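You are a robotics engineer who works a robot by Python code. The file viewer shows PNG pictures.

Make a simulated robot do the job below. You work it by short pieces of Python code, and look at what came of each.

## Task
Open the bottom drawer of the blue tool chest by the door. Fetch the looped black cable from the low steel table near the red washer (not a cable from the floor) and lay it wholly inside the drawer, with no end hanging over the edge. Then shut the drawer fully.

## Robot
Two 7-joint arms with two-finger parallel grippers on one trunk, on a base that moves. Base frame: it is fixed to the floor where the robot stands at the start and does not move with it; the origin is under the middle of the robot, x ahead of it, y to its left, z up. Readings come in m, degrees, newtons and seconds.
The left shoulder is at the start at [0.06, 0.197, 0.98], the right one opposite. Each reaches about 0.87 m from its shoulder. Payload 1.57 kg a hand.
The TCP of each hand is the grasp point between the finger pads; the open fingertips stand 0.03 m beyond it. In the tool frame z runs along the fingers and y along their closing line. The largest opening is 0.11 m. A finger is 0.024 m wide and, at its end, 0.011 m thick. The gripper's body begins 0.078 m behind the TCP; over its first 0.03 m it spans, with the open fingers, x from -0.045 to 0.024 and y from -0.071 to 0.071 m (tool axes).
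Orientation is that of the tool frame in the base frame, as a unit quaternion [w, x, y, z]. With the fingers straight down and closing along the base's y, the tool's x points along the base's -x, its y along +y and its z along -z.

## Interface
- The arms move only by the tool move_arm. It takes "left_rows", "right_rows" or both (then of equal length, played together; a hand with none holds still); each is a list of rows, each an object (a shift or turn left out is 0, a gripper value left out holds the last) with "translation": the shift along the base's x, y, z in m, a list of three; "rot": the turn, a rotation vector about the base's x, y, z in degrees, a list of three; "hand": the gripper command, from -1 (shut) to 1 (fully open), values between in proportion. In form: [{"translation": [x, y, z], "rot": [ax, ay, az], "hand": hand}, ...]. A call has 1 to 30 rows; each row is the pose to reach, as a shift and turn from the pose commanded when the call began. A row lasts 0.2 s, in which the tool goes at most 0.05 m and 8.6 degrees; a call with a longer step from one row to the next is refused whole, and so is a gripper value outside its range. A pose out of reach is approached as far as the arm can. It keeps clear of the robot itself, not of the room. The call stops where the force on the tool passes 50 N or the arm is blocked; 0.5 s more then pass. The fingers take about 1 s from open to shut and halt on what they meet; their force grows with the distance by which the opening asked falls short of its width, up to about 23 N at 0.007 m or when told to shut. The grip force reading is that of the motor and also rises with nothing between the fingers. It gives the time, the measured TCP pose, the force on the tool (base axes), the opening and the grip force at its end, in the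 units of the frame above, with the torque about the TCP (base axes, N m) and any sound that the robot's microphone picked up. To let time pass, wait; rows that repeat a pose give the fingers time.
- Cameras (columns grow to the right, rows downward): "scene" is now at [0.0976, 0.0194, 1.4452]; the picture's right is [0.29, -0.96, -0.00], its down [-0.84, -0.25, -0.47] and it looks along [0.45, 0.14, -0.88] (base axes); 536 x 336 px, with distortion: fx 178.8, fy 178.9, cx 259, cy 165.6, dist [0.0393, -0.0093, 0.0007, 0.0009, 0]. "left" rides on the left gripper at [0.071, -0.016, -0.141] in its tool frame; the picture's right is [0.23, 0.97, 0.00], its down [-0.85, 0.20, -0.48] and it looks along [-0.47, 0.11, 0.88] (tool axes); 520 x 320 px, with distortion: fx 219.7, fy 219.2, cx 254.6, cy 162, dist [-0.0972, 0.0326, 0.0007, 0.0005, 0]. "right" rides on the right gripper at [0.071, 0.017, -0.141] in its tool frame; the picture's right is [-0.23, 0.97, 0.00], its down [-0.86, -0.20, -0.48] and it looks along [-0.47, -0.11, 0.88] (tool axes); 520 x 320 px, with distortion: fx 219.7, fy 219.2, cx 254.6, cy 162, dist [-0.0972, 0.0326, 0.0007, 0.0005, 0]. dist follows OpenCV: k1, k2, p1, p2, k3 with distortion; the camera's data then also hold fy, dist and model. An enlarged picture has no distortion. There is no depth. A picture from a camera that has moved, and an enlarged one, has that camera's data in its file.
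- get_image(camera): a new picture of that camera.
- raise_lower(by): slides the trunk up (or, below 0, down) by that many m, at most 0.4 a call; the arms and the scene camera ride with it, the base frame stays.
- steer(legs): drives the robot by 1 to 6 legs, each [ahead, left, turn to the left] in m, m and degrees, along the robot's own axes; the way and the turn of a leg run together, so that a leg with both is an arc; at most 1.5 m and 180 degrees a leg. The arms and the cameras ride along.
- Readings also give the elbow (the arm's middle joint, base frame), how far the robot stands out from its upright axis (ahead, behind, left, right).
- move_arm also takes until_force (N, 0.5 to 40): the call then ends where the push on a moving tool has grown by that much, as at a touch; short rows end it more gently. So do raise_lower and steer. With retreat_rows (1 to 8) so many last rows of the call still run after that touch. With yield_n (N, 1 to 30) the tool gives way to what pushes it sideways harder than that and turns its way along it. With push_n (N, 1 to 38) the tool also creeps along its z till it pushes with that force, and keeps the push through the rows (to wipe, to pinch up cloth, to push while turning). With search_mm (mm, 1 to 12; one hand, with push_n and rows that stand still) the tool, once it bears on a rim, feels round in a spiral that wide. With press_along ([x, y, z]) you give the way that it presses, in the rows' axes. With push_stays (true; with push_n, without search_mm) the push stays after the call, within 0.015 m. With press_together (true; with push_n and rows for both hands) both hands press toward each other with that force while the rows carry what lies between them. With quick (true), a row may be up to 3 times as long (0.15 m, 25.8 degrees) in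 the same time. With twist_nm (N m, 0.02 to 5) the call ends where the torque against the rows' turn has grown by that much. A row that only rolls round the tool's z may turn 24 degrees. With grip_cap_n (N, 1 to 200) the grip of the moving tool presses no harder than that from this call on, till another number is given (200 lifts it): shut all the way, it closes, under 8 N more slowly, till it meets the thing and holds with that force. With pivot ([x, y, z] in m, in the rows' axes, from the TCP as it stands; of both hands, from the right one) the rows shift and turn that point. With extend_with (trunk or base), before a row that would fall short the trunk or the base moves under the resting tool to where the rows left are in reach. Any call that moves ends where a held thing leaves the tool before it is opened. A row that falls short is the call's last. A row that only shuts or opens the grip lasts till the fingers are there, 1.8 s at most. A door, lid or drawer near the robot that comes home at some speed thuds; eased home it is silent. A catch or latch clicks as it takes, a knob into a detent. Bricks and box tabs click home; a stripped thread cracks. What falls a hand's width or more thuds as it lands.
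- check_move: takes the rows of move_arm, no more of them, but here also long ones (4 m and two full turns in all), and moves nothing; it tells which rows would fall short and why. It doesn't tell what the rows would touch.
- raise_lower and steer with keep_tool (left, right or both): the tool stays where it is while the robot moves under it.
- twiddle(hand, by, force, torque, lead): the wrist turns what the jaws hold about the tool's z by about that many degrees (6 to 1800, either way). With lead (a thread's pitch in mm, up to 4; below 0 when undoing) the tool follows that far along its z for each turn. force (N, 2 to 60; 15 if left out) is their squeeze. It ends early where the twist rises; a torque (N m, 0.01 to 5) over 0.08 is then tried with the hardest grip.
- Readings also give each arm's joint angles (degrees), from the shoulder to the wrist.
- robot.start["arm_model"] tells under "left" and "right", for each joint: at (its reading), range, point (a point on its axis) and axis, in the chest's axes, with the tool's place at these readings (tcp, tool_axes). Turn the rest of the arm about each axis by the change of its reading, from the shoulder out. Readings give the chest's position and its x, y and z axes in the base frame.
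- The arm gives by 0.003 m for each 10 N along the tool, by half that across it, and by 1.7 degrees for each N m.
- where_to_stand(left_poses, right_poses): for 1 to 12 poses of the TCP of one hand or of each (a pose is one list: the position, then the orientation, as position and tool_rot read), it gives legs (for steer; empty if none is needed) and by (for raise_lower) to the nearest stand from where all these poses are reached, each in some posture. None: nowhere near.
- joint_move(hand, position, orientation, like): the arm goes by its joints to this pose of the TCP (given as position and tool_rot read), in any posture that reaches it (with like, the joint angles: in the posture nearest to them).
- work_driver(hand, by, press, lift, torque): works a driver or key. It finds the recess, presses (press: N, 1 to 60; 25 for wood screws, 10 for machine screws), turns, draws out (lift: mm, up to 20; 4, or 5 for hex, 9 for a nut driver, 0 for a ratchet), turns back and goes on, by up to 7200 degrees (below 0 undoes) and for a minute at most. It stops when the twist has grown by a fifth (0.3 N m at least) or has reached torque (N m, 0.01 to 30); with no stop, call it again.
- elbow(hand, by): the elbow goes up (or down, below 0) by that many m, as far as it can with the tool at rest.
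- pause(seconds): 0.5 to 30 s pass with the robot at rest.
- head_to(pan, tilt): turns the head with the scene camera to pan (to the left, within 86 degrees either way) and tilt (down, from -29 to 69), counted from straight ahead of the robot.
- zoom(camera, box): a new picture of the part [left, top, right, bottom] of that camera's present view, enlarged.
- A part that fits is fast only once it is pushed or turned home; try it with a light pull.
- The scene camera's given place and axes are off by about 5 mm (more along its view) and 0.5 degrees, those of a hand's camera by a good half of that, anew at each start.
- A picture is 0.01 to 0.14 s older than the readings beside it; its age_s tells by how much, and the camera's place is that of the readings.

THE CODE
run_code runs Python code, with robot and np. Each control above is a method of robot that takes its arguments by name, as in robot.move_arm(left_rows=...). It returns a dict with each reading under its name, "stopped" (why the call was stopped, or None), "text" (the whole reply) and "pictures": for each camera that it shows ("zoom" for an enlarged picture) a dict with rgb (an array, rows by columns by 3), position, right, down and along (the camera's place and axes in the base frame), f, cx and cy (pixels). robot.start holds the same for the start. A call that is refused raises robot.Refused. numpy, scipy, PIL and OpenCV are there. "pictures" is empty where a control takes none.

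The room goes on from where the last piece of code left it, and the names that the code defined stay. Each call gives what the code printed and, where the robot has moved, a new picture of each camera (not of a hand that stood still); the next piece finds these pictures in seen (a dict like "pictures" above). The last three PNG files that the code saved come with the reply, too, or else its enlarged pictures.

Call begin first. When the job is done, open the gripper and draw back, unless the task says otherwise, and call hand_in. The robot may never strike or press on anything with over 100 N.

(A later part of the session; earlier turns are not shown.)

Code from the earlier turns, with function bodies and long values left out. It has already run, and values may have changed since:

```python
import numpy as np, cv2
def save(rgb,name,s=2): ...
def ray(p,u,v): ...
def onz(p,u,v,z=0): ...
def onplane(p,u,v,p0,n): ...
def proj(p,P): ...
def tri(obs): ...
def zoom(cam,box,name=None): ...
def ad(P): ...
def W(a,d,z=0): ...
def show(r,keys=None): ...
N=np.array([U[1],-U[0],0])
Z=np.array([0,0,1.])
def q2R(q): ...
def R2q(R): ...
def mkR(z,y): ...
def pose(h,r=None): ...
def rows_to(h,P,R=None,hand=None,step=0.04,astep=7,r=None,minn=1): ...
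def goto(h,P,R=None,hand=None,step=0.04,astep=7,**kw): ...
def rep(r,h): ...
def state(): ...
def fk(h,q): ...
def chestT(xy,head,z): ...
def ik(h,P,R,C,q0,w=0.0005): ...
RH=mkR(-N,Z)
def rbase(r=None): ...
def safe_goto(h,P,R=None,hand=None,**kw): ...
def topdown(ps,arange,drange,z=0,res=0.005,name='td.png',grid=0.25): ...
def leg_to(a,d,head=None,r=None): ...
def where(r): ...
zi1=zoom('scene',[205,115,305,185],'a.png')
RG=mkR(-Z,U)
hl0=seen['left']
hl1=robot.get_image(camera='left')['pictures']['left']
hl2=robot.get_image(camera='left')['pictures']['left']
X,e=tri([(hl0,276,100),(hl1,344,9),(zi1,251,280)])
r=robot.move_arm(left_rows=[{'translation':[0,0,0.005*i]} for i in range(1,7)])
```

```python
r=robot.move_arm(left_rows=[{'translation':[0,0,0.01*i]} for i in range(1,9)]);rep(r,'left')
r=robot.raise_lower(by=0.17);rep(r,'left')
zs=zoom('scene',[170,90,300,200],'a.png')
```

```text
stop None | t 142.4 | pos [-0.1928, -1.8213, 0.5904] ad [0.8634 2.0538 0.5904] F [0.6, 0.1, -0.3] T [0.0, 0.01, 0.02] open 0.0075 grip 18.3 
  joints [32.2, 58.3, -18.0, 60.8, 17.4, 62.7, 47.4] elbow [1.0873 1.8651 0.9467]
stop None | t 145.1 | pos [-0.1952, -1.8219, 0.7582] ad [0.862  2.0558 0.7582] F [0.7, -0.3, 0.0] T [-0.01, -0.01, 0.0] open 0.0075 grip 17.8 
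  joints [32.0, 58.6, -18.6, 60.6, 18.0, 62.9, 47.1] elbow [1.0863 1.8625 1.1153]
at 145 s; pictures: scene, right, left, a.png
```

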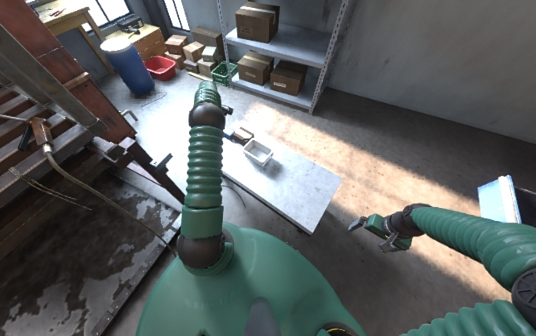

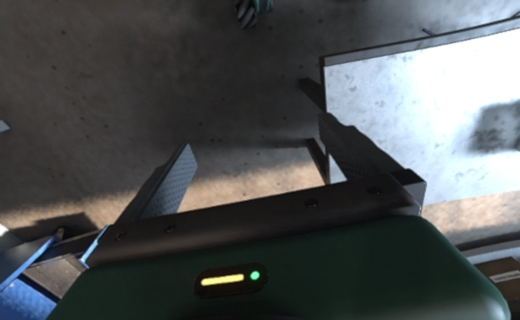

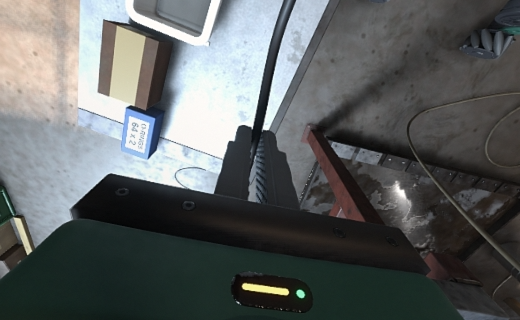

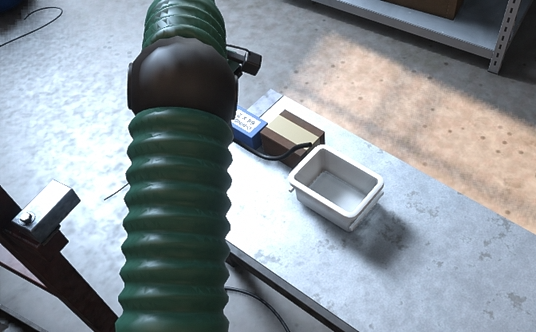

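```python
o,fw,lf=rbase()
r=safe_goto('left',o+0.50*fw+0.20*lf+0.78*Z,mkR(-Z,-fw),step=0.02)
robot.head_to(pan=15,tilt=55)
s9=robot.get_image(camera='scene')['pictures']['scene']
zs=zoom('scene',[160,100,340,230],'a.png')
```

```text
stop None | t 151.6 | pos [0.0866, -1.5708, 0.784] ad [0.9041 1.6807 0.784 ] F [0.2, -0.3, -0.9] T [0.0, 0.03, -0.03] open 0.0075 grip 18.1 
  joints [-13.7, 33.8, -17.6, 103.1, 13.5, 45.6, 79.4] elbow [1.1487 1.6734 1.2204]
at 153 s; pictures: scene, left, a.png
```

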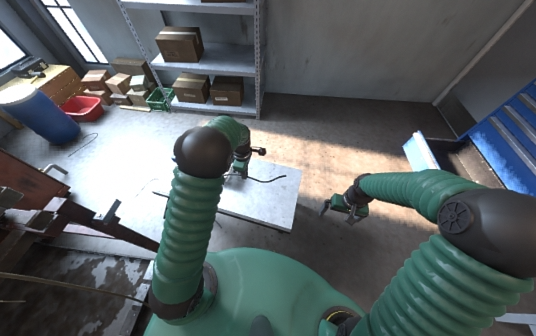

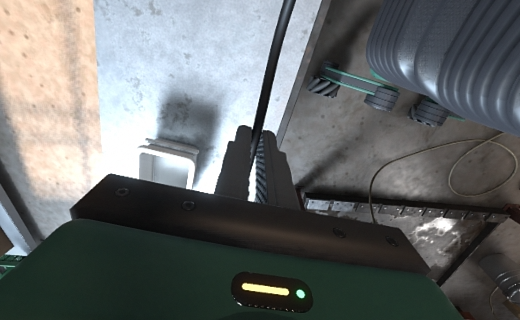

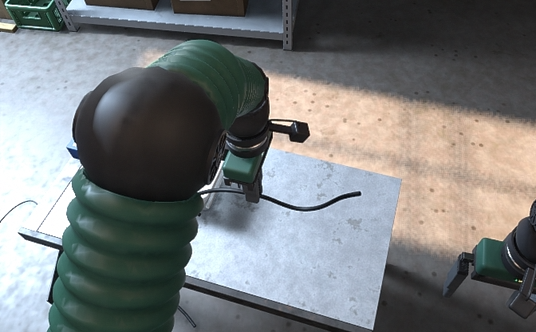

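```python
r=safe_goto('right',o+0.40*fw-0.32*lf+0.86*Z)
r=robot.steer(legs=[leg_to(1.50,0.90)]);where(r);rep(r,'left')
robot.head_to(pan=55,tilt=40)
zt1=zoom('scene',[180,100,340,220],'a.png')
r=robot.steer(legs=[[0,0,7]]);where(r)
robot.head_to(pan=0,tilt=50)
r=robot.steer(legs=[leg_to(0.52,0.88)]);where(r);rep(r,'left')
```

```text
stop None | t 154.7 | pos [0.5429, -1.3066, 0.8594] ad [1.0673 1.1794 0.8594] F [-0.3, 0.5, -0.2] T [-0.01, 0.0, 0.02] open 0.1098 grip 0.0 
  joints [26.7, 12.3, 7.6, 117.9, -2.0, 49.8, -18.2] elbow [1.304  1.2929 1.2762]
None [1.0485, -1.3944, 130.3] [1.5023 0.9071 0.    ] [0.555, 0.33, 0.305, 0.391]
stop None | t 159.4 | pos [0.5757, -1.1406, 0.782] ad [0.9809 1.0339 0.782 ] F [0.6, 0.9, -0.3] T [-0.03, 0.01, 0.05] open 0.0075 grip 18.2 
  joints [-13.9, 33.4, -17.7, 103.6, 13.4, 45.0, 79.5] elbow [1.2278 1.0305 1.222 ]
None [1.0487, -1.3925, 137.2] [1.5012 0.9056 0.    ] [0.555, 0.329, 0.296, 0.391]
None [0.3396, -0.7238, 137.1] [0.5268 0.8813 0.    ] [0.556, 0.332, 0.295, 0.39]
stop None | t 169.9 | pos [-0.1637, -0.5288, 0.7826] ad [0.0219 1.0723 0.7826] F [0.3, 0.8, -0.2] T [-0.01, 0.01, 0.0] open 0.0075 grip 18.1 
  joints [-13.9, 33.5, -17.7, 103.6, 13.5, 45.0, 79.5] elbow [0.2656 1.038  1.2216]
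at 170 s; pictures: scene, right, left, a.png
```

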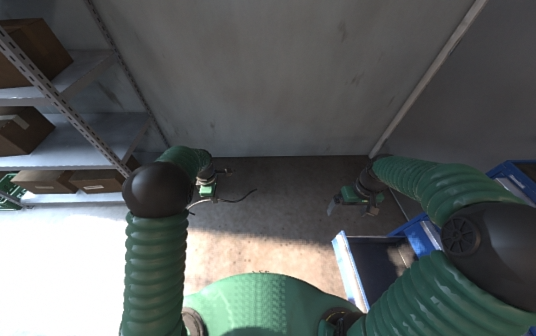

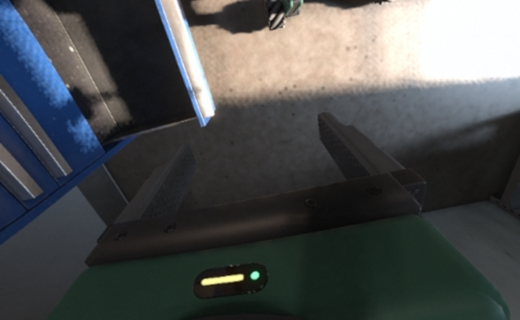

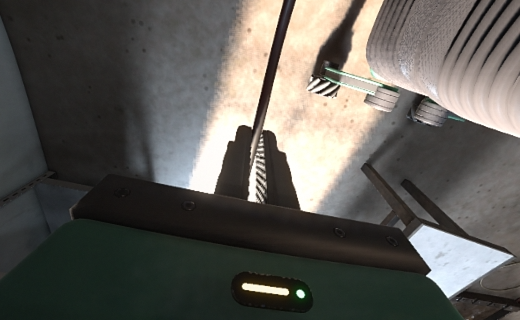

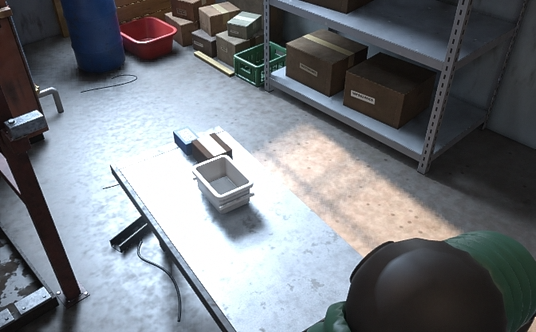

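```python
r=robot.steer(legs=[[0,0,-89]]);where(r);rep(r,'left')
robot.head_to(pan=10,tilt=55)
s10=robot.get_image(camera='scene')['pictures']['scene']
zj1=zoom('scene',[150,125,340,245],'a.png')
```

```text
None [0.3384, -0.725, 48.1] [0.5267 0.883  0.    ] [0.555, 0.331, 0.307, 0.391]
stop None | t 174.0 | pos [0.5228, -0.2182, 0.7829] ad [0.3255 0.3826 0.7829] F [-1.1, -0.1, -0.9] T [0.0, -0.01, 0.02] open 0.0075 grip 18.0 
  joints [-13.9, 33.5, -17.7, 103.6, 13.4, 45.0, 79.6] elbow [0.3623 0.6247 1.2214]
at 175 s; pictures: scene, right, left, a.png
```

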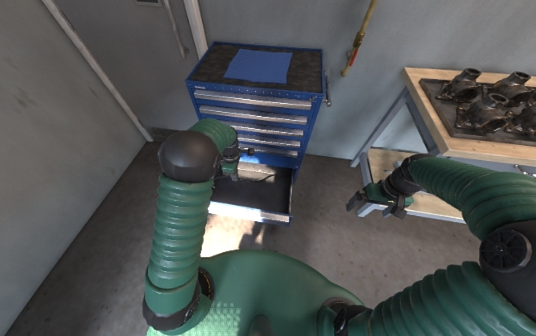

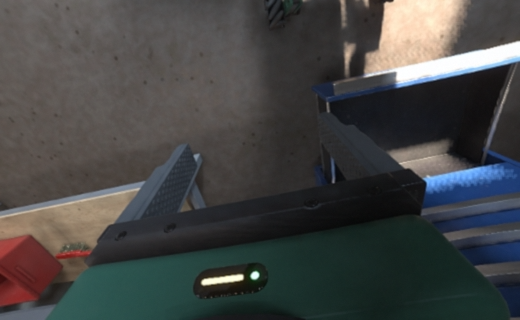

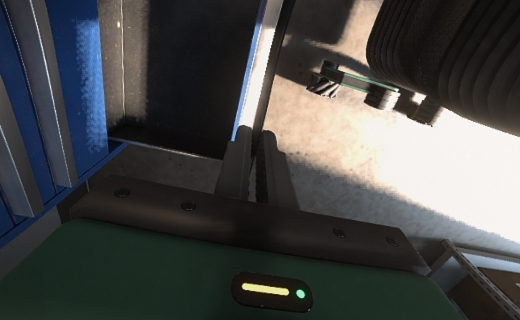

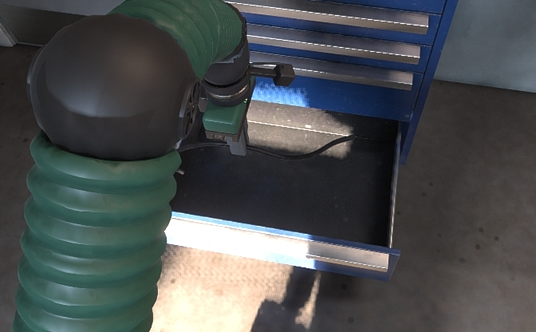

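```python
print('FR',ad(onz(zj1,400,250,0.352)),'floorBR',ad(onz(zj1,386,142,0.18)))
print('FL(hand)',ad(onz(seen['left'],232,141,0.352)),'right cam FR',ad(onz(seen['right'],312,90,0.352)))
r=robot.steer(legs=[[0.08,0,0]]);where(r)
RP=mkR(-Z,N)
r=safe_goto('left',W(0.315,0.22,0.78),RP,step=0.02)
r=robot.raise_lower(by=-0.3);rep(r,'left');rep(r,'right')
robot.head_to(pan=10,tilt=55)
s11=robot.get_image(camera='scene')['pictures']['scene']
zj2=zoom('scene',[150,115,350,245],'a.png')
```

```text
FR [0.6496 0.3529 0.352 ] floorBR [ 0.6063 -0.0382  0.18  ]
FL(hand) [0.1421 0.3623 0.352 ] right cam FR [0.6882 0.403  0.352 ]
None [0.391, -0.6607, 48.5] [0.5229 0.8    0.    ] [0.554, 0.322, 0.307, 0.39]
stop None | t 179.8 | pos [0.6229, -0.0903, 0.7802] ad [0.3146 0.2206 0.7802] F [0.7, 0.2, -0.8] T [0.03, 0.0, -0.03] open 0.0075 grip 18.1 
  joints [-9.4, 46.4, -16.6, 79.9, 14.8, 55.5, 78.9] elbow [0.3567 0.4935 1.1724]
stop None | t 184.0 | pos [0.6214, -0.0891, 0.4817] ad [0.3127 0.2207 0.4817] F [0.1, 0.2, -0.1] T [-0.03, -0.03, -0.03] open 0.0075 grip 17.9 
  joints [-9.5, 46.7, -16.8, 80.0, 15.1, 55.2, 78.7] elbow [0.3578 0.4978 0.8723]
stop None | t 184.0 | pos [0.8937, -0.5756, 0.5606] ad [0.8403 0.401  0.5606] F [0.8, 0.2, -0.3] T [0.02, 0.01, 0.0] open 0.1098 grip 0.0 
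  joints [26.6, 12.6, 7.6, 118.1, -2.2, 49.4, -17.9] elbow [0.7629 0.6514 0.9806]
at 185 s; pictures: scene, right, left, a.png
```

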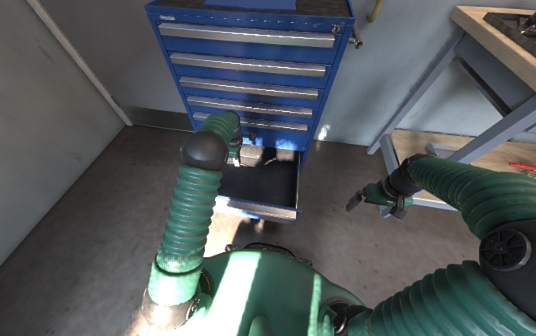

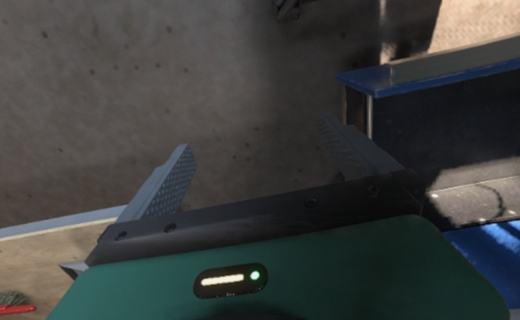

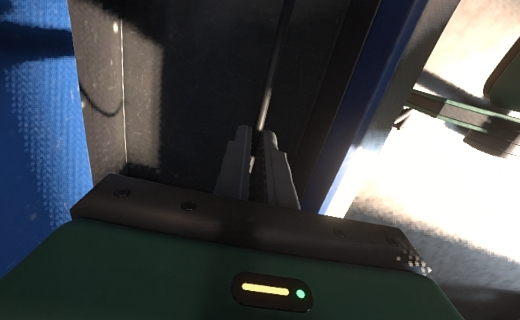

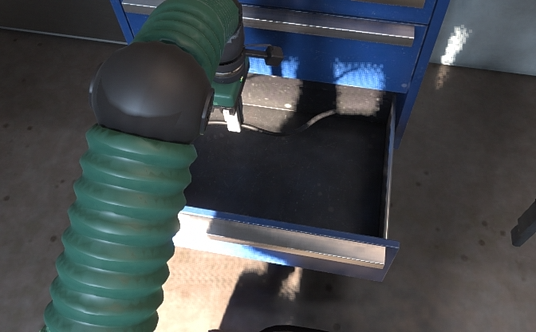

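```python
r=robot.raise_lower(by=-0.11);rep(r,'left');rep(r,'right')
r=safe_goto('left',W(0.315,0.215,0.27),RP,step=0.01,until_force=5)
s12=robot.get_image(camera='scene')['pictures']['scene']
zj3=zoom('scene',[150,115,350,245],'a.png')
```

```text
stop None | t 186.9 | pos [0.6222, -0.091, 0.3693] ad [0.3146 0.2216 0.3693] F [0.0, 0.6, 0.0] T [-0.01, 0.02, 0.03] open 0.0075 grip 18.4 
  joints [-9.5, 46.6, -16.9, 79.8, 15.1, 55.5, 78.7] elbow [0.3532 0.4971 0.762 ]
stop None | t 186.9 | pos [0.8947, -0.5757, 0.4514] ad [0.8411 0.4004 0.4514] F [-1.0, -0.7, 0.1] T [-0.02, -0.01, 0.02] open 0.1098 grip 0.2 
  joints [26.4, 12.5, 7.4, 117.8, -2.1, 49.7, -18.0] elbow [0.7596 0.6487 0.8695]
stop None | t 191.8 | pos [0.6289, -0.0865, 0.271] ad [0.3166 0.2138 0.271 ] F [0.9, -0.5, 1.6] T [0.08, 0.05, -0.02] open 0.0075 grip 17.8 
  joints [-8.5, 58.7, -15.0, 76.9, 17.3, 46.5, 78.6] elbow [0.3551 0.4606 0.7056]
at 192 s; pictures: scene, right, left, a.png
```

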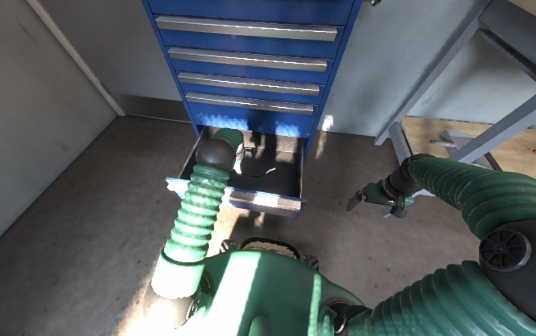

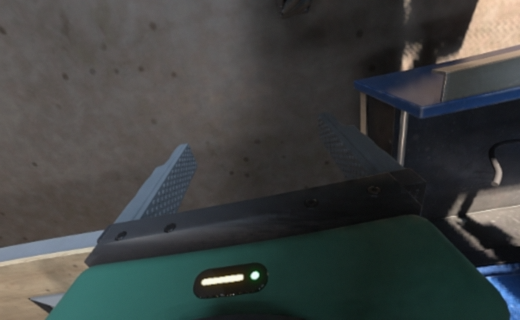

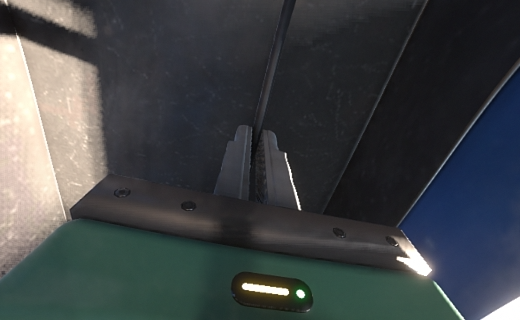

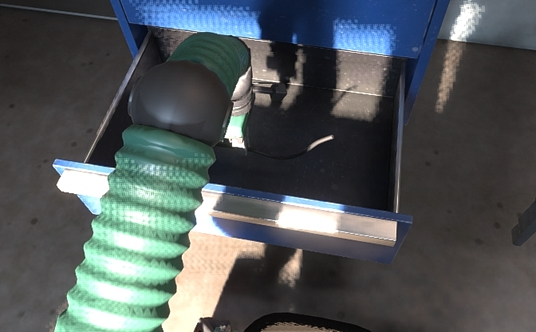

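```python
r=safe_goto('left',W(0.315,0.215,0.195),RP,step=0.003,until_force=3)
zj3=zoom('scene',[170,125,320,225],'a.png')
```

```text
stop None | t 197.9 | pos [0.6258, -0.0852, 0.1941] ad [0.3134 0.2149 0.1941] F [0.1, 0.0, -1.0] T [-0.02, -0.02, -0.03] open 0.0076 grip 18.4 
  joints [-6.7, 69.2, -13.1, 71.5, 18.6, 41.7, 77.4] elbow [0.3509 0.4419 0.6511]
at 198 s; pictures: scene, left, a.png
```

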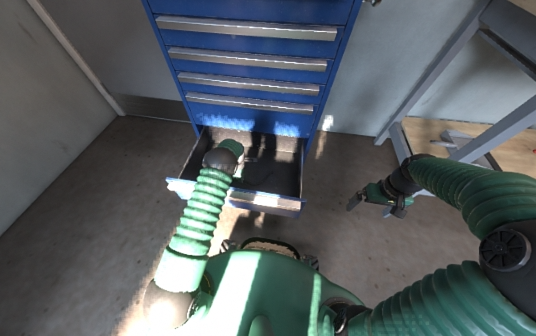

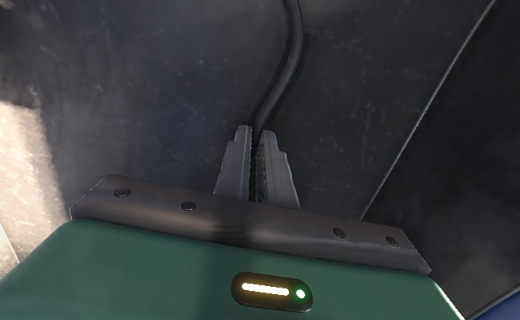

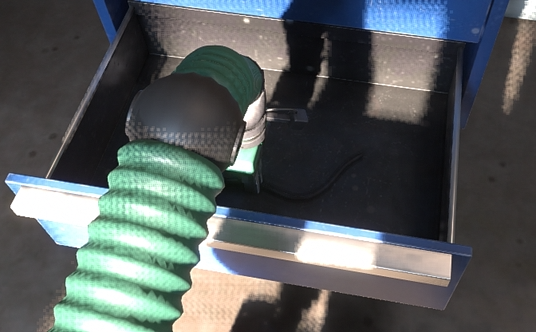

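```python
r=robot.move_arm(left_rows=[{'translation':[0,0,-0.0015*i]} for i in range(1,13)],until_force=2.5);rep(r,'left')
zl=zoom('left',[170,30,340,190],'a.png')
```

```text
stop stopped in row 5 (left hand): the force on the tool changed by as much as was asked; the commanded pose now lies on the row's line, as far along as the tool got | t 199.4 | pos [0.6253, -0.0855, 0.1911] ad [0.3132 0.2154 0.1911] F [-1.5, -0.1, 1.4] T [0.0, -0.01, -0.01] open 0.0076 grip 18.4 
  joints [-6.6, 69.8, -13.1, 71.1, 18.7, 41.5, 77.3] elbow [0.3505 0.4394 0.6475]
at 199 s; pictures: scene, left, a.png
```

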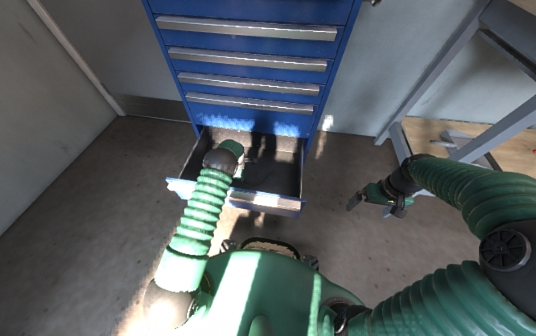

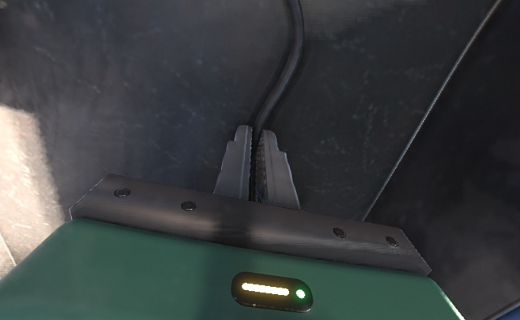

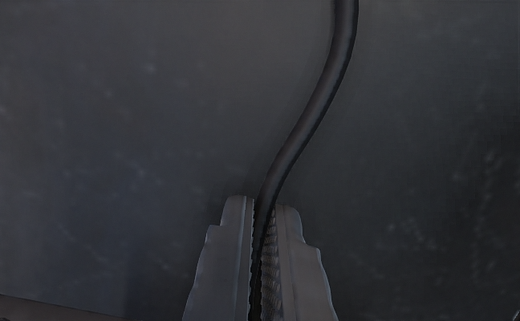

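```python
r=robot.move_arm(left_rows=[{'translation':[0,0,0.001]},{'translation':[0,0,0.001],'hand':-0.3}]);rep(r,'left')
r=safe_goto('left',W(0.315,0.215,0.26),RP,step=0.015)
hl5=robot.get_image(camera='left')['pictures']['left'];save(hl5['rgb'],'a.png',1.5)
r=safe_goto('left',W(0.315,0.23,0.47),RP,step=0.03)
r=robot.raise_lower(by=0.12)
r=safe_goto('left',W(0.08,0.40,0.60),RP,step=0.03)
s13=robot.get_image(camera='scene')['pictures']['scene']
zk=zoom('scene',[165,125,325,230])
g=(255*(zk['rgb']/255.)**0.55).astype(np.uint8);save(g,'b.png',2)
```

```text
stop None | t 200.1 | pos [0.6244, -0.0841, 0.1915] ad [0.3116 0.215  0.1915] F [-0.3, -0.7, 0.9] T [0.0, -0.04, -0.03] open 0.039 grip 0.0 
  joints [-6.2, 69.7, -12.7, 71.1, 18.8, 41.5, 76.8] elbow [0.3486 0.4411 0.6458]
stop None | t 202.1 | pos [0.6277, -0.0866, 0.2592] ad [0.3157 0.2146 0.2592] F [-0.3, -1.2, 1.0] T [-0.02, -0.01, 0.03] open 0.039 grip 0.0 
  joints [-8.3, 60.1, -14.7, 76.5, 17.7, 45.6, 78.3] elbow [0.3573 0.4591 0.6977]
stop None | t 204.7 | pos [0.6167, -0.0992, 0.4726] ad [0.316  0.2314 0.4726] F [-0.2, -0.1, 1.0] T [0.0, 0.0, -0.01] open 0.039 grip 0.0 
  joints [-11.7, 36.9, -19.6, 77.0, 12.3, 68.0, 80.9] elbow [0.3564 0.5313 0.7999]
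stop None | t 209.8 | pos [0.3262, -0.0662, 0.6] ad [0.0777 0.4008 0.6   ] F [-0.9, 0.6, 0.0] T [-0.02, 0.01, 0.03] open 0.039 grip 0.2 
  joints [13.8, 21.4, -27.1, 101.1, 11.2, 60.3, 45.1] elbow [0.2742 0.6079 0.9691]
at 210 s; pictures: scene, right, left, a.png, b.png
```

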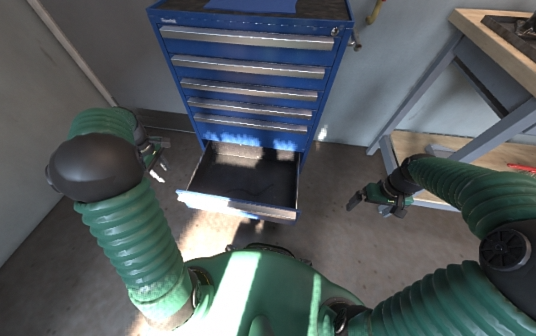

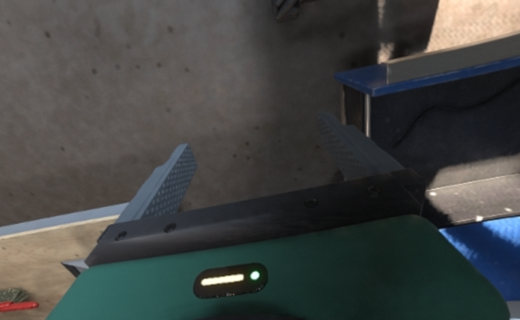

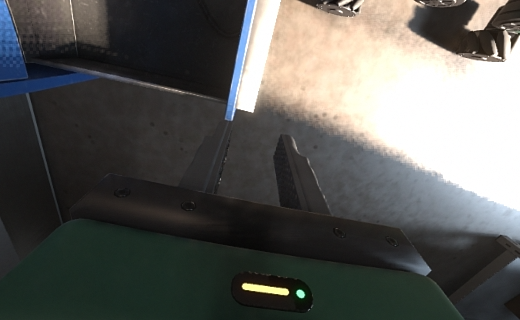

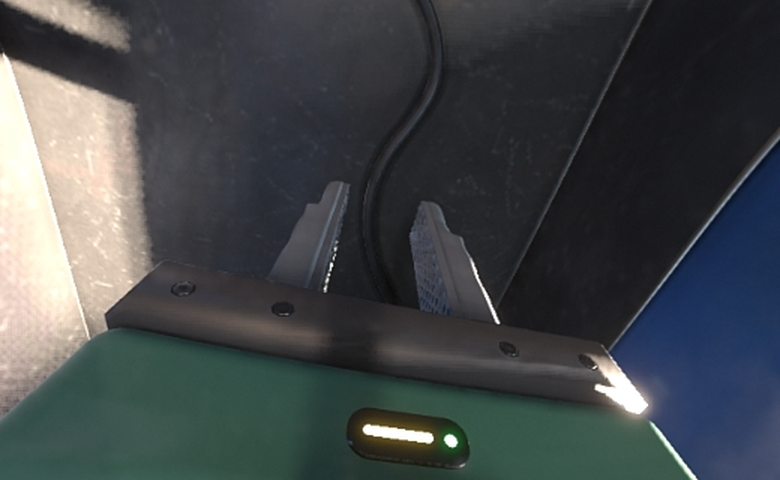

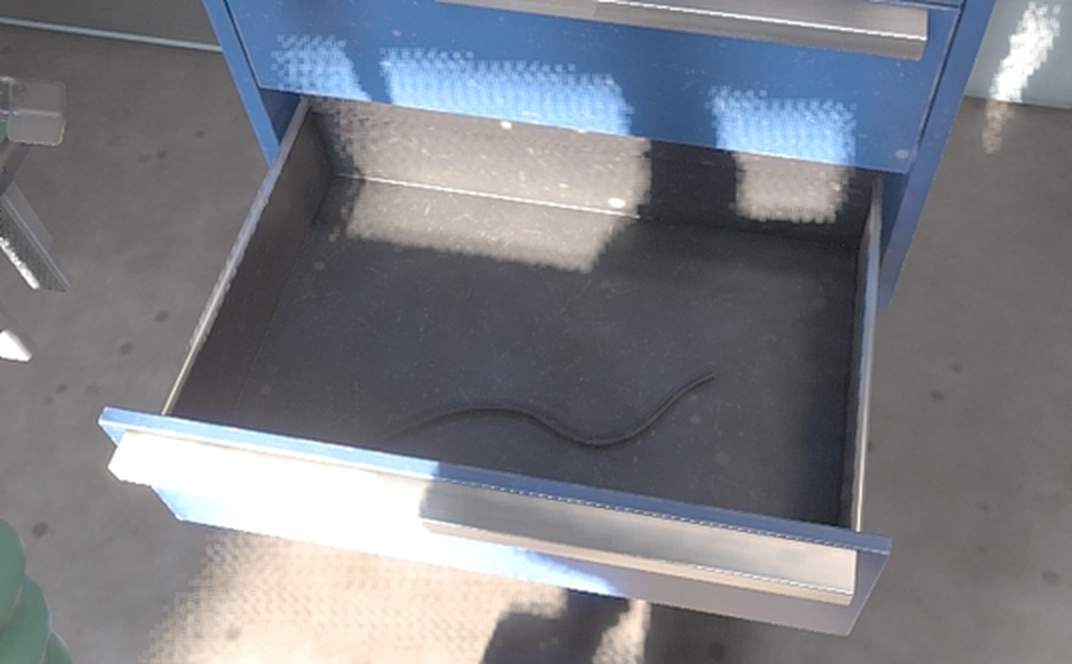

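```python
r=safe_goto('left',W(0.17,0.27,0.52),RP,hand=1,step=0.03)
hl6=robot.get_image(camera='left')['pictures']['left']
g=(255*(hl6['rgb']/255.)**0.55).astype(np.uint8);save(g,'b.png',2)
```

```text
stop None | t 211.9 | pos [0.4828, -0.0322, 0.5204] ad [0.1715 0.2709 0.5204] F [0.8, 0.8, 0.1] T [-0.01, -0.01, 0.02] open 0.11 grip 0.0 
  joints [3.7, 40.1, -20.9, 86.5, 16.2, 56.1, 60.6] elbow [0.2975 0.5174 0.909 ]
at 212 s; pictures: scene, left, b.png
```

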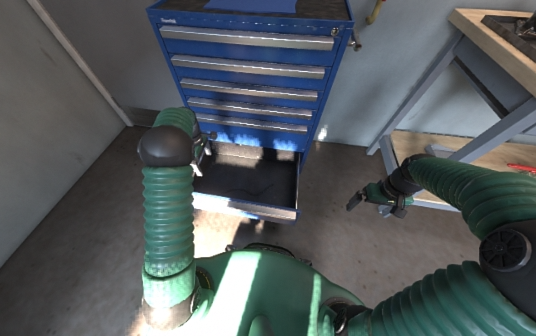

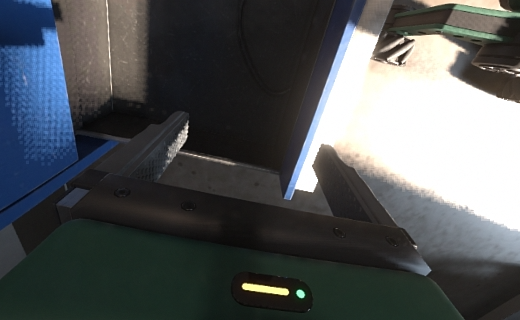

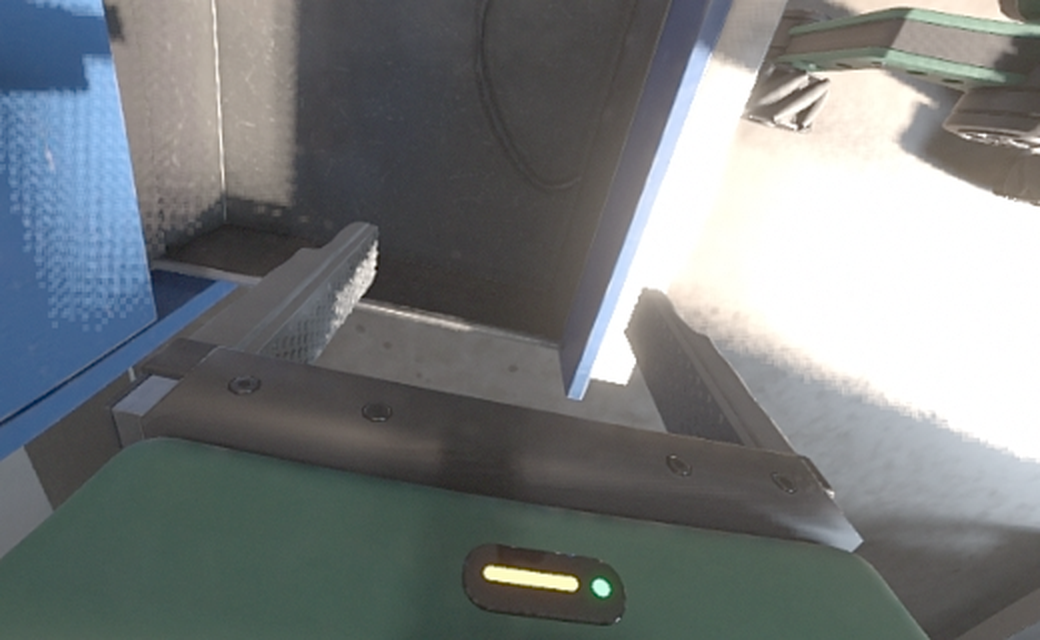

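```python
zl=zoom('left',[220,20,340,110]);g=(255*(zl['rgb']/255.)**0.55).astype(np.uint8);save(g,'a.png',1.5)
r=safe_goto('left',W(0.17,0.37,0.56),RP)
r=robot.raise_lower(by=0.29);print(r['chest position'])
r=robot.steer(legs=[leg_to(0.40,0.90)]);where(r)
r=robot.steer(legs=[leg_to(0.195,0.96)]);where(r)
o,fw,lf=rbase()
r=safe_goto('left',o+0.40*fw+0.36*lf+0.82*Z,mkR(-Z,lf))
r=safe_goto('right',o+0.52*fw-0.2*lf+0.68*Z)
r=safe_goto('right',W(0.34,0.40,0.74),RH,hand=0.1)
robot.head_to(pan=-8,tilt=45)
```

```text
stop None | t 213.5 | pos [0.416, -0.1022, 0.558] ad [0.1686 0.3676 0.558 ] F [-0.6, 0.7, 0.2] T [0.01, 0.04, 0.0] open 0.11 grip 0.1 
  joints [2.4, 21.9, -24.4, 108.8, 11.7, 51.4, 57.2] elbow [0.3027 0.5979 0.9677]
[0.3914, -0.6619, 0.9786]
None [0.2342, -0.6491, 48.1] [0.3984 0.8961 0.    ] [0.507, 0.328, 0.407, 0.39]
None [0.0336, -0.5647, 48.5] [0.1928 0.9672 0.    ] [0.506, 0.327, 0.412, 0.386]
stop None | t 227.7 | pos [0.0284, -0.0248, 0.8202] ad [-0.1716  0.5688  0.8202] F [0.4, 1.1, 0.6] T [0.02, -0.02, -0.01] open 0.11 grip 0.0 
  joints [19.1, 19.4, -8.3, 116.8, 3.8, 44.2, -29.3] elbow [-0.0514  0.7789  1.2589]
stop None | t 230.9 | pos [0.5286, -0.309, 0.6797] ad [0.3905 0.4464 0.6797] F [-0.3, 0.6, 0.7] T [0.01, 0.04, -0.01] open 0.1098 grip 0.1 
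  joints [4.6, 48.1, 5.9, 98.2, -7.9, 34.0, 5.7] elbow [0.4085 0.6499 1.1627]
stop None | t 235.7 | pos [0.5215, -0.2399, 0.7399] ad [0.3391 0.3997 0.7399] F [0.1, -0.5, 0.3] T [0.0, 0.0, 0.0] open 0.0604 grip 0.1 
  joints [60.0, 112.5, 52.9, 123.1, -44.0, -77.1, 15.5] elbow [0.6141 0.7408 0.8403]
at 237 s; pictures: scene, right, left, a.png
```

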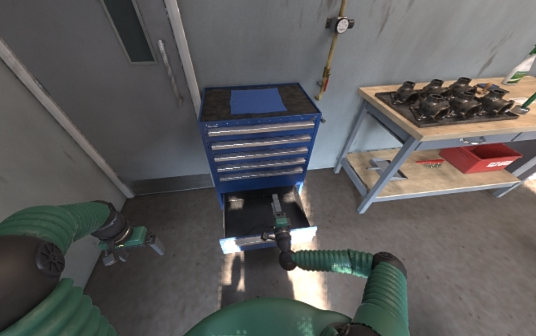

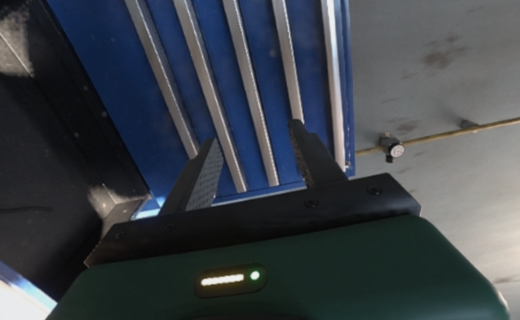

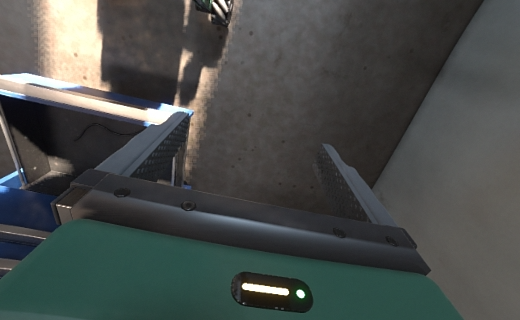

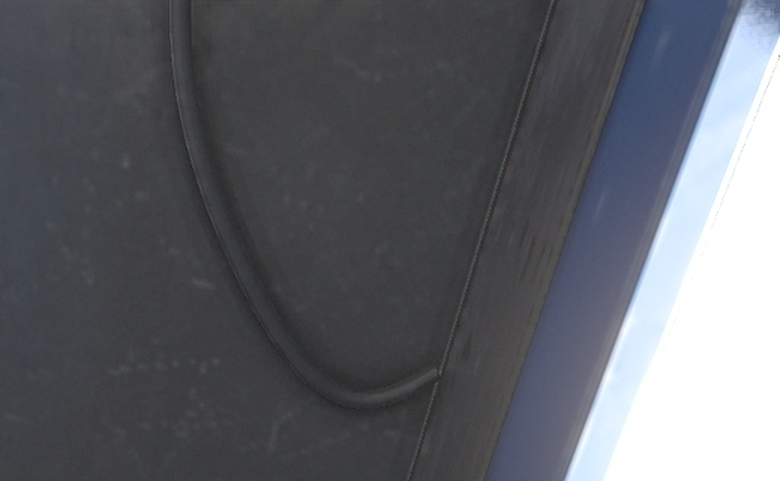

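```python
r=safe_goto('right',W(0.34,0.48,0.737),RH)
r=robot.raise_lower(by=-0.4);rep(r,'right');rep(r,'left')
r=safe_goto('right',W(0.34,0.45,0.337),RH,step=0.015)
robot.head_to(pan=-8,tilt=45)
zr3=zoom('right',[130,40,390,200],'b.png')
```

```text
stop None | t 238.4 | pos [0.4699, -0.3, 0.7355] ad [0.3408 0.4788 0.7355] F [0.4, -0.8, 0.2] T [0.0, -0.04, -0.03] open 0.0604 grip 0.0 
  joints [65.3, 112.4, 40.9, 134.0, -52.6, -86.1, 13.9] elbow [0.631  0.7645 0.8371]
stop None | t 243.8 | pos [0.4693, -0.2999, 0.3357] ad [0.3403 0.4792 0.3357] F [-1.0, 0.2, 0.1] T [0.02, 0.03, 0.0] open 0.0604 grip 0.0 
  joints [65.6, 113.1, 40.8, 133.5, -53.1, -85.7, 13.8] elbow [0.6325 0.7678 0.4367]
stop None | t 243.8 | pos [0.0274, -0.0252, 0.4208] ad [-0.1721  0.5698  0.4208] F [0.3, -0.2, -0.2] T [0.01, -0.01, -0.02] open 0.11 grip 0.0 
  joints [19.0, 19.7, -8.3, 116.8, 3.9, 43.9, -29.4] elbow [-0.056   0.7801  0.8634]
stop None | t 245.2 | pos [0.4883, -0.2782, 0.3379] ad [0.3399 0.4503 0.3379] F [-0.6, 0.4, -0.1] T [0.0, 0.0, 0.0] open 0.0604 grip 0.0 
  joints [63.6, 112.8, 45.6, 130.0, -49.2, -82.6, 14.1] elbow [0.6284 0.7574 0.4402]
at 246 s; pictures: scene, right, left, b.png
```

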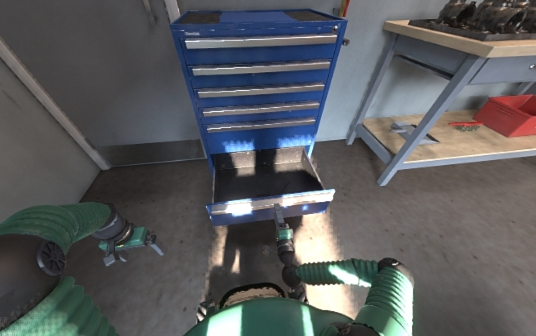

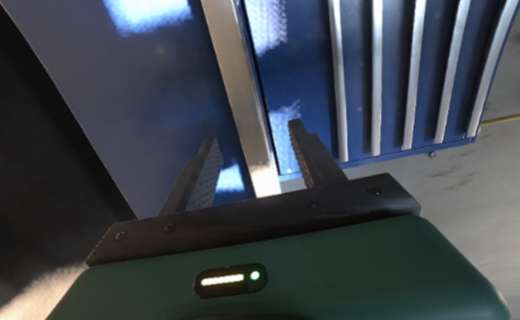

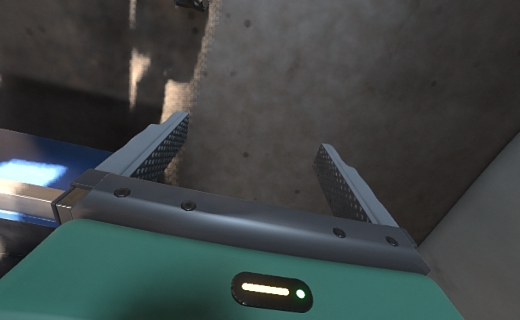

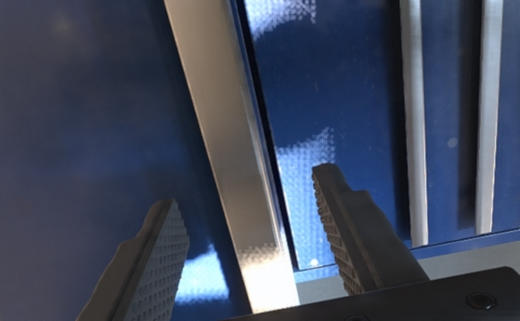

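```python
r=safe_goto('right',W(0.34,0.409,0.337),RH,step=0.005,until_force=3)
r=robot.move_arm(right_rows=[{'hand':-1}]);rep(r,'right')
r=robot.move_arm(right_rows=[{'translation':(-N*0.01*i).tolist()} for i in range(1,19)],until_force=12);rep(r,'right')
r=robot.steer(legs=[[0.115,0,0]],keep_tool='right');where(r);rep(r,'right')
```

```text
stop None | t 248.9 | pos [0.5168, -0.2475, 0.3365] ad [0.3406 0.4085 0.3365] F [0.3, 0.8, 0.5] T [0.03, -0.04, 0.04] open 0.0604 grip 0.1 
  joints [60.6, 112.6, 51.2, 123.6, -45.3, -78.0, 16.3] elbow [0.6188 0.7409 0.4439]
stop None | t 249.7 | pos [0.5165, -0.2477, 0.3364] ad [0.3405 0.4088 0.3364] F [-0.8, -0.3, 0.2] T [-0.06, -0.09, 0.01] open 0.0238 grip 22.4 
  joints [61.1, 112.8, 51.5, 124.0, -45.2, -77.6, 15.5] elbow [0.6198 0.7448 0.4417]
stop None | t 257.4 | pos [0.6354, -0.1138, 0.3357] ad [0.3396 0.2297 0.3357] F [-2.6, -4.2, 0.4] T [0.14, -0.19, 0.0] open 0.0239 grip 22.3 
  joints [41.1, 110.8, 68.9, 87.4, -35.6, -57.1, 25.0] elbow [0.5501 0.6648 0.4591]
None [0.1112, -0.4748, 48.3] [0.1905 0.8485 0.    ] [0.65, 0.333, 0.435, 0.474]
stop None | t 260.2 | pos [0.6371, -0.1138, 0.3364] ad [0.3409 0.2286 0.3364] F [-1.9, -2.2, 0.6] T [0.21, -0.28, 0.13] open 0.0238 grip 22.2 
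  joints [55.2, 112.4, 59.2, 112.8, -40.4, -70.2, 18.0] elbow [0.6021 0.6012 0.4436]
at 260 s; pictures: scene, right, left
```

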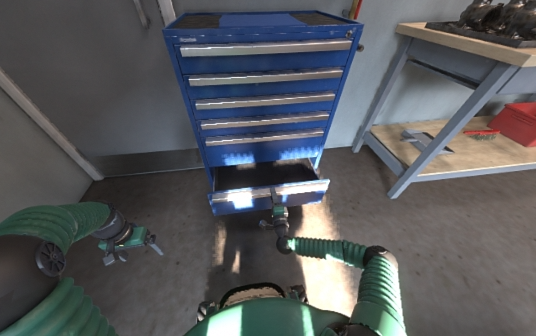

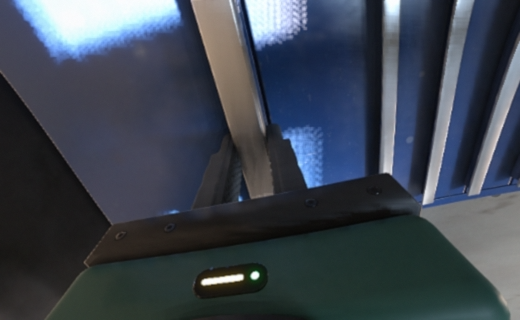

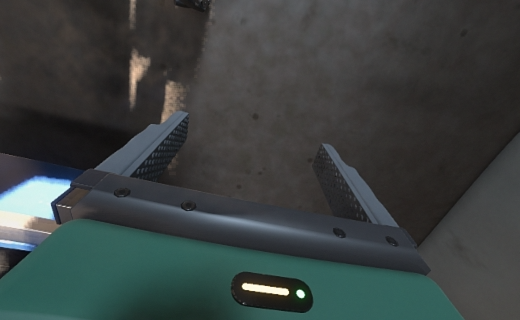

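```python
r=robot.move_arm(right_rows=[{'translation':(-N*0.01*i).tolist()} for i in range(1,18)],until_force=12);rep(r,'right')
r=robot.move_arm(right_rows=[{'translation':(-N*0.0015*i).tolist()} for i in range(1,25)],until_force=12);rep(r,'right');print(r['text'])
zr4=zoom('right',[130,70,390,230],'b.png')
zs4=zoom('scene',[195,130,335,215],'a.png')
```

```text
stop None | t 267.5 | pos [0.7487, 0.0133, 0.3375] ad [0.3391 0.0595 0.3375] F [-1.9, -3.8, -1.0] T [0.14, 0.01, 0.29] open 0.0239 grip 23.2 
  joints [33.0, 110.4, 72.7, 71.7, -36.0, -49.2, 30.0] elbow [0.5142 0.5285 0.4628]
stop stopped in row 16 (right hand): the force on the tool changed by as much as was asked; the commanded pose now lies on the row's line, as far along as the tool got | t 271.2 | pos [0.7609, 0.0265, 0.3373] ad [0.3394 0.0415 0.3373] F [-1.9, -0.9, -0.6] T [-0.14, 0.01, -0.08] open 0.0239 grip 22.9 
  joints [29.4, 110.0, 73.5, 65.0, -36.5, -46.2, 32.7] elbow [0.5002 0.5198 0.4669]
time_s: 271.2
left_position: [0.1036, 0.0621, 0.4201]
left_tool_rot: [-0.002, -0.413, 0.911, 0.0]
left_ft_force: [-0.2, 1.1, -0.8]
left_torque: [0.03, -0.05, -0.01]
left_opening: 0.11
left_grip_force: 0.0
left_joint angles: [19.0, 19.3, -8.4, 116.8, 3.8, 44.3, -29.4]
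left_elbow: [0.0525, -0.1729, 0.8613]
right_position: [0.7609, 0.0265, 0.3373]
right_tool_rot: [0.252, 0.251, 0.66, 0.662]
right_ft_force: [-1.9, -0.9, -0.6]
right_torque: [-0.14, 0.01, -0.08]
right_opening: 0.0239
right_grip_force: 22.9
right_joint angles: [29.4, 110.0, 73.5, 65.0, -36.5, -46.2, 32.7]
right_elbow: [0.5612, -0.4369, 0.4669]
right joints allow a turn about the tool's z of: [40.0, -280.0]
trunk travel left (down, up): [-0.076, 0.914]
robot x, y, heading: [0.1112, -0.4748, 48.3]
stands out: [0.838, 0.332, 0.435, 0.379]
chest position: [0.1128, -0.4768, 0.5801]
chest axes: [[0.6636, 0.7481, -0.0026], [-0.7481, 0.6636, -0.0003], [0.0015, 0.0022, 1.0]]
head pan, tilt: [-8.0, 45.0]
heard: click
stopped in row 16 (right hand): the force on the tool changed by as much as was asked; the commanded pose now lies on the row's line, as far along as the tool got
at 271 s; pictures: scene, right, b.png, a.png
```

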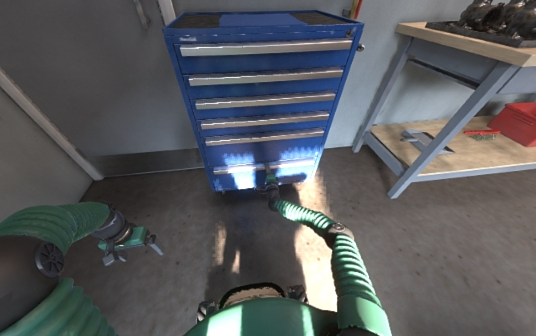

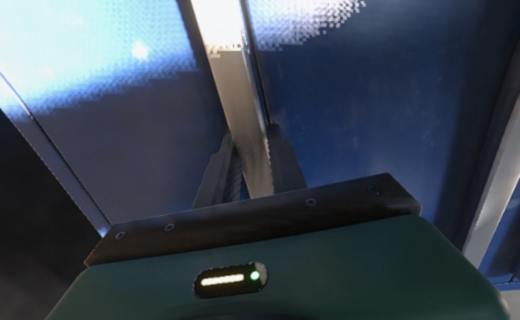

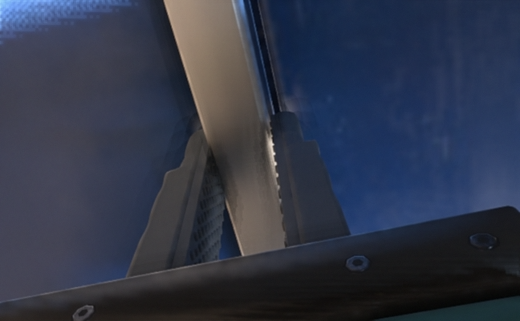

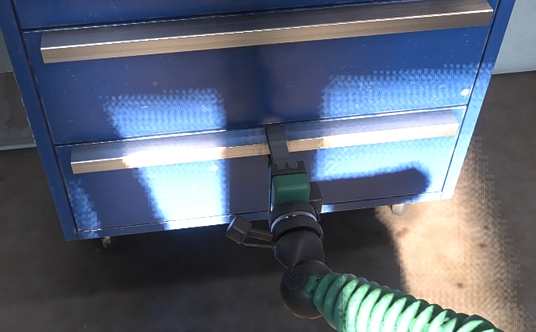

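```python
r=robot.move_arm(right_rows=[{'translation':(-N*0.0007*i).tolist()} for i in range(1,15)],until_force=9);rep(r,'right');print([l for l in r['text'].split('\n') if 'heard' in l])
r=robot.move_arm(right_rows=[{'hand':0.2}]);rep(r,'right')
r=robot.move_arm(right_rows=[{'translation':(N*0.015*i).tolist()} for i in range(1,11)]);rep(r,'right');print([l for l in r['text'].split('\n') if 'heard' in l])
r=robot.move_arm(right_rows=[{'hand':1}])
robot.head_to(pan=-8,tilt=38)
ze2=zoom('scene',[195,130,325,215],'a.png')
ze3=zoom('scene',[195,165,245,220],'b.png')
ze4=zoom('scene',[280,160,330,215],'c.png')
```

```text
stop stopped in row 7 (right hand): the force on the tool changed by as much as was asked; the commanded pose now lies on the row's line, as far along as the tool got | t 273.1 | pos [0.7609, 0.0266, 0.3373] ad [0.3393 0.0414 0.3373] F [-1.8, -0.7, 0.2] T [-0.03, -0.01, -0.06] open 0.0239 grip 22.7 
  joints [29.4, 109.9, 73.4, 65.0, -36.5, -46.2, 32.8] elbow [0.5002 0.5198 0.4669]
[]
stop None | t 274.4 | pos [0.7606, 0.0274, 0.3367] ad [0.3385 0.041  0.3367] F [0.2, -0.3, 0.6] T [-0.01, -0.05, -0.01] open 0.0658 grip 0.0 
  joints [29.3, 110.0, 73.4, 64.9, -36.4, -46.2, 32.8] elbow [0.5002 0.5198 0.4669]
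stop None | t 276.9 | pos [0.662, -0.084, 0.337] ad [0.3395 0.1898 0.337 ] F [1.2, -0.3, 0.1] T [0.04, 0.0, -0.01] open 0.0658 grip 0.1 
  joints [50.4, 111.0, 62.4, 105.2, -37.7, -66.6, 20.7] elbow [0.5862 0.5805 0.4536]
[]
at 279 s; pictures: scene, right, a.png, b.png, c.png
```

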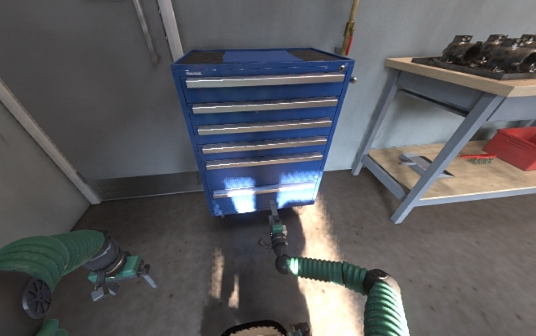

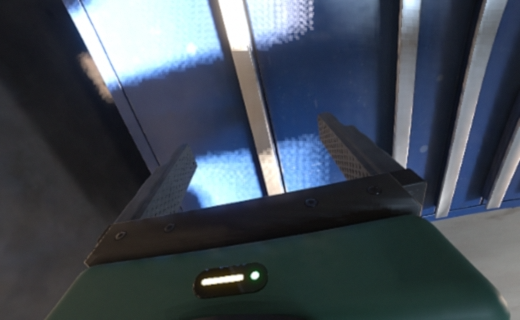

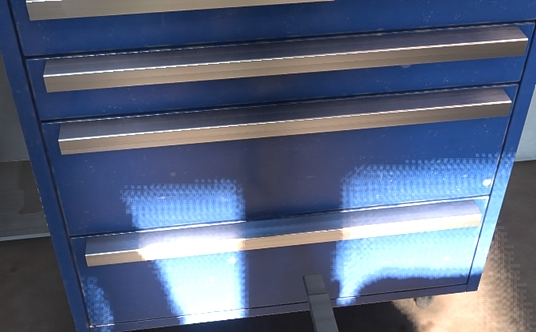

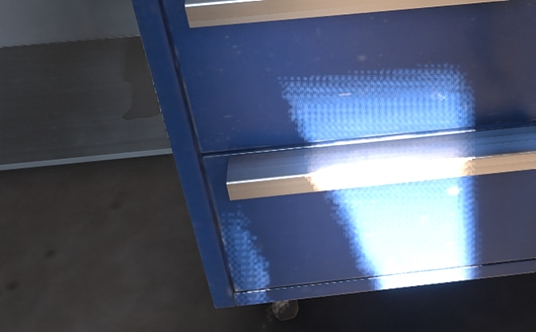

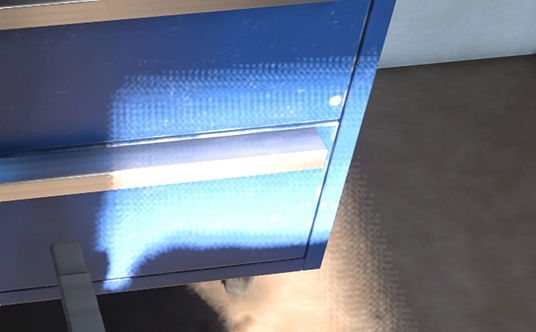

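```python
r=robot.steer(legs=[[-0.10,0,0]]);where(r)
r=robot.raise_lower(by=0.3);rep(r,'right')
robot.head_to(pan=-5,tilt=42)
r=robot.pause(seconds=2)
z=zoom('scene',[180,70,340,235],'a.png')
```

```text
None [0.0425, -0.5518, 48.4] [0.1908 0.9517 0.    ] [0.689, 0.33, 0.435, 0.463]
stop None | t 284.0 | pos [0.594, -0.1579, 0.6361] ad [0.3383 0.2902 0.6361] F [-0.5, 0.3, 0.4] T [0.0, 0.01, 0.02] open 0.1101 grip 0.1 
  joints [50.5, 110.8, 62.6, 105.7, -37.3, -66.7, 20.3] elbow [0.5879 0.6798 0.752 ]
at 287 s; pictures: scene, right, left, a.png
```

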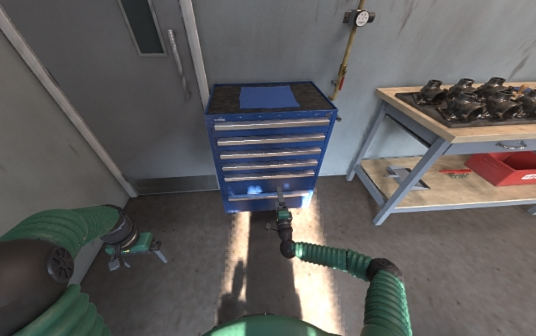

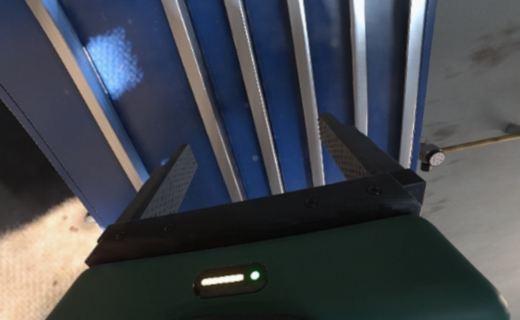

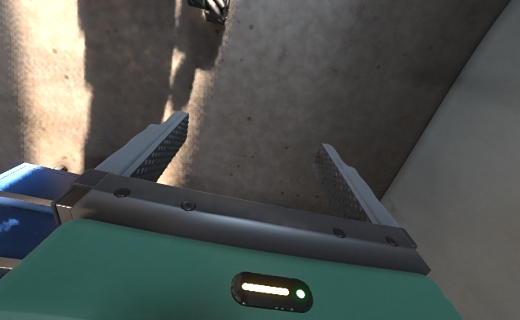

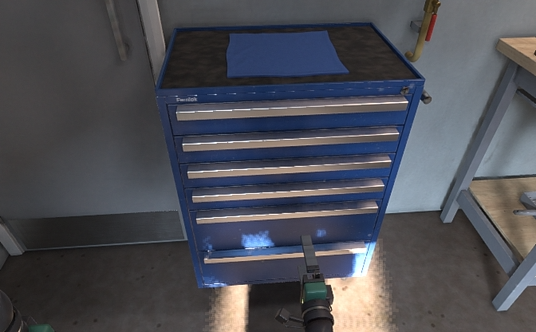

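Request:
hand_in()

```text
Handed in.
```

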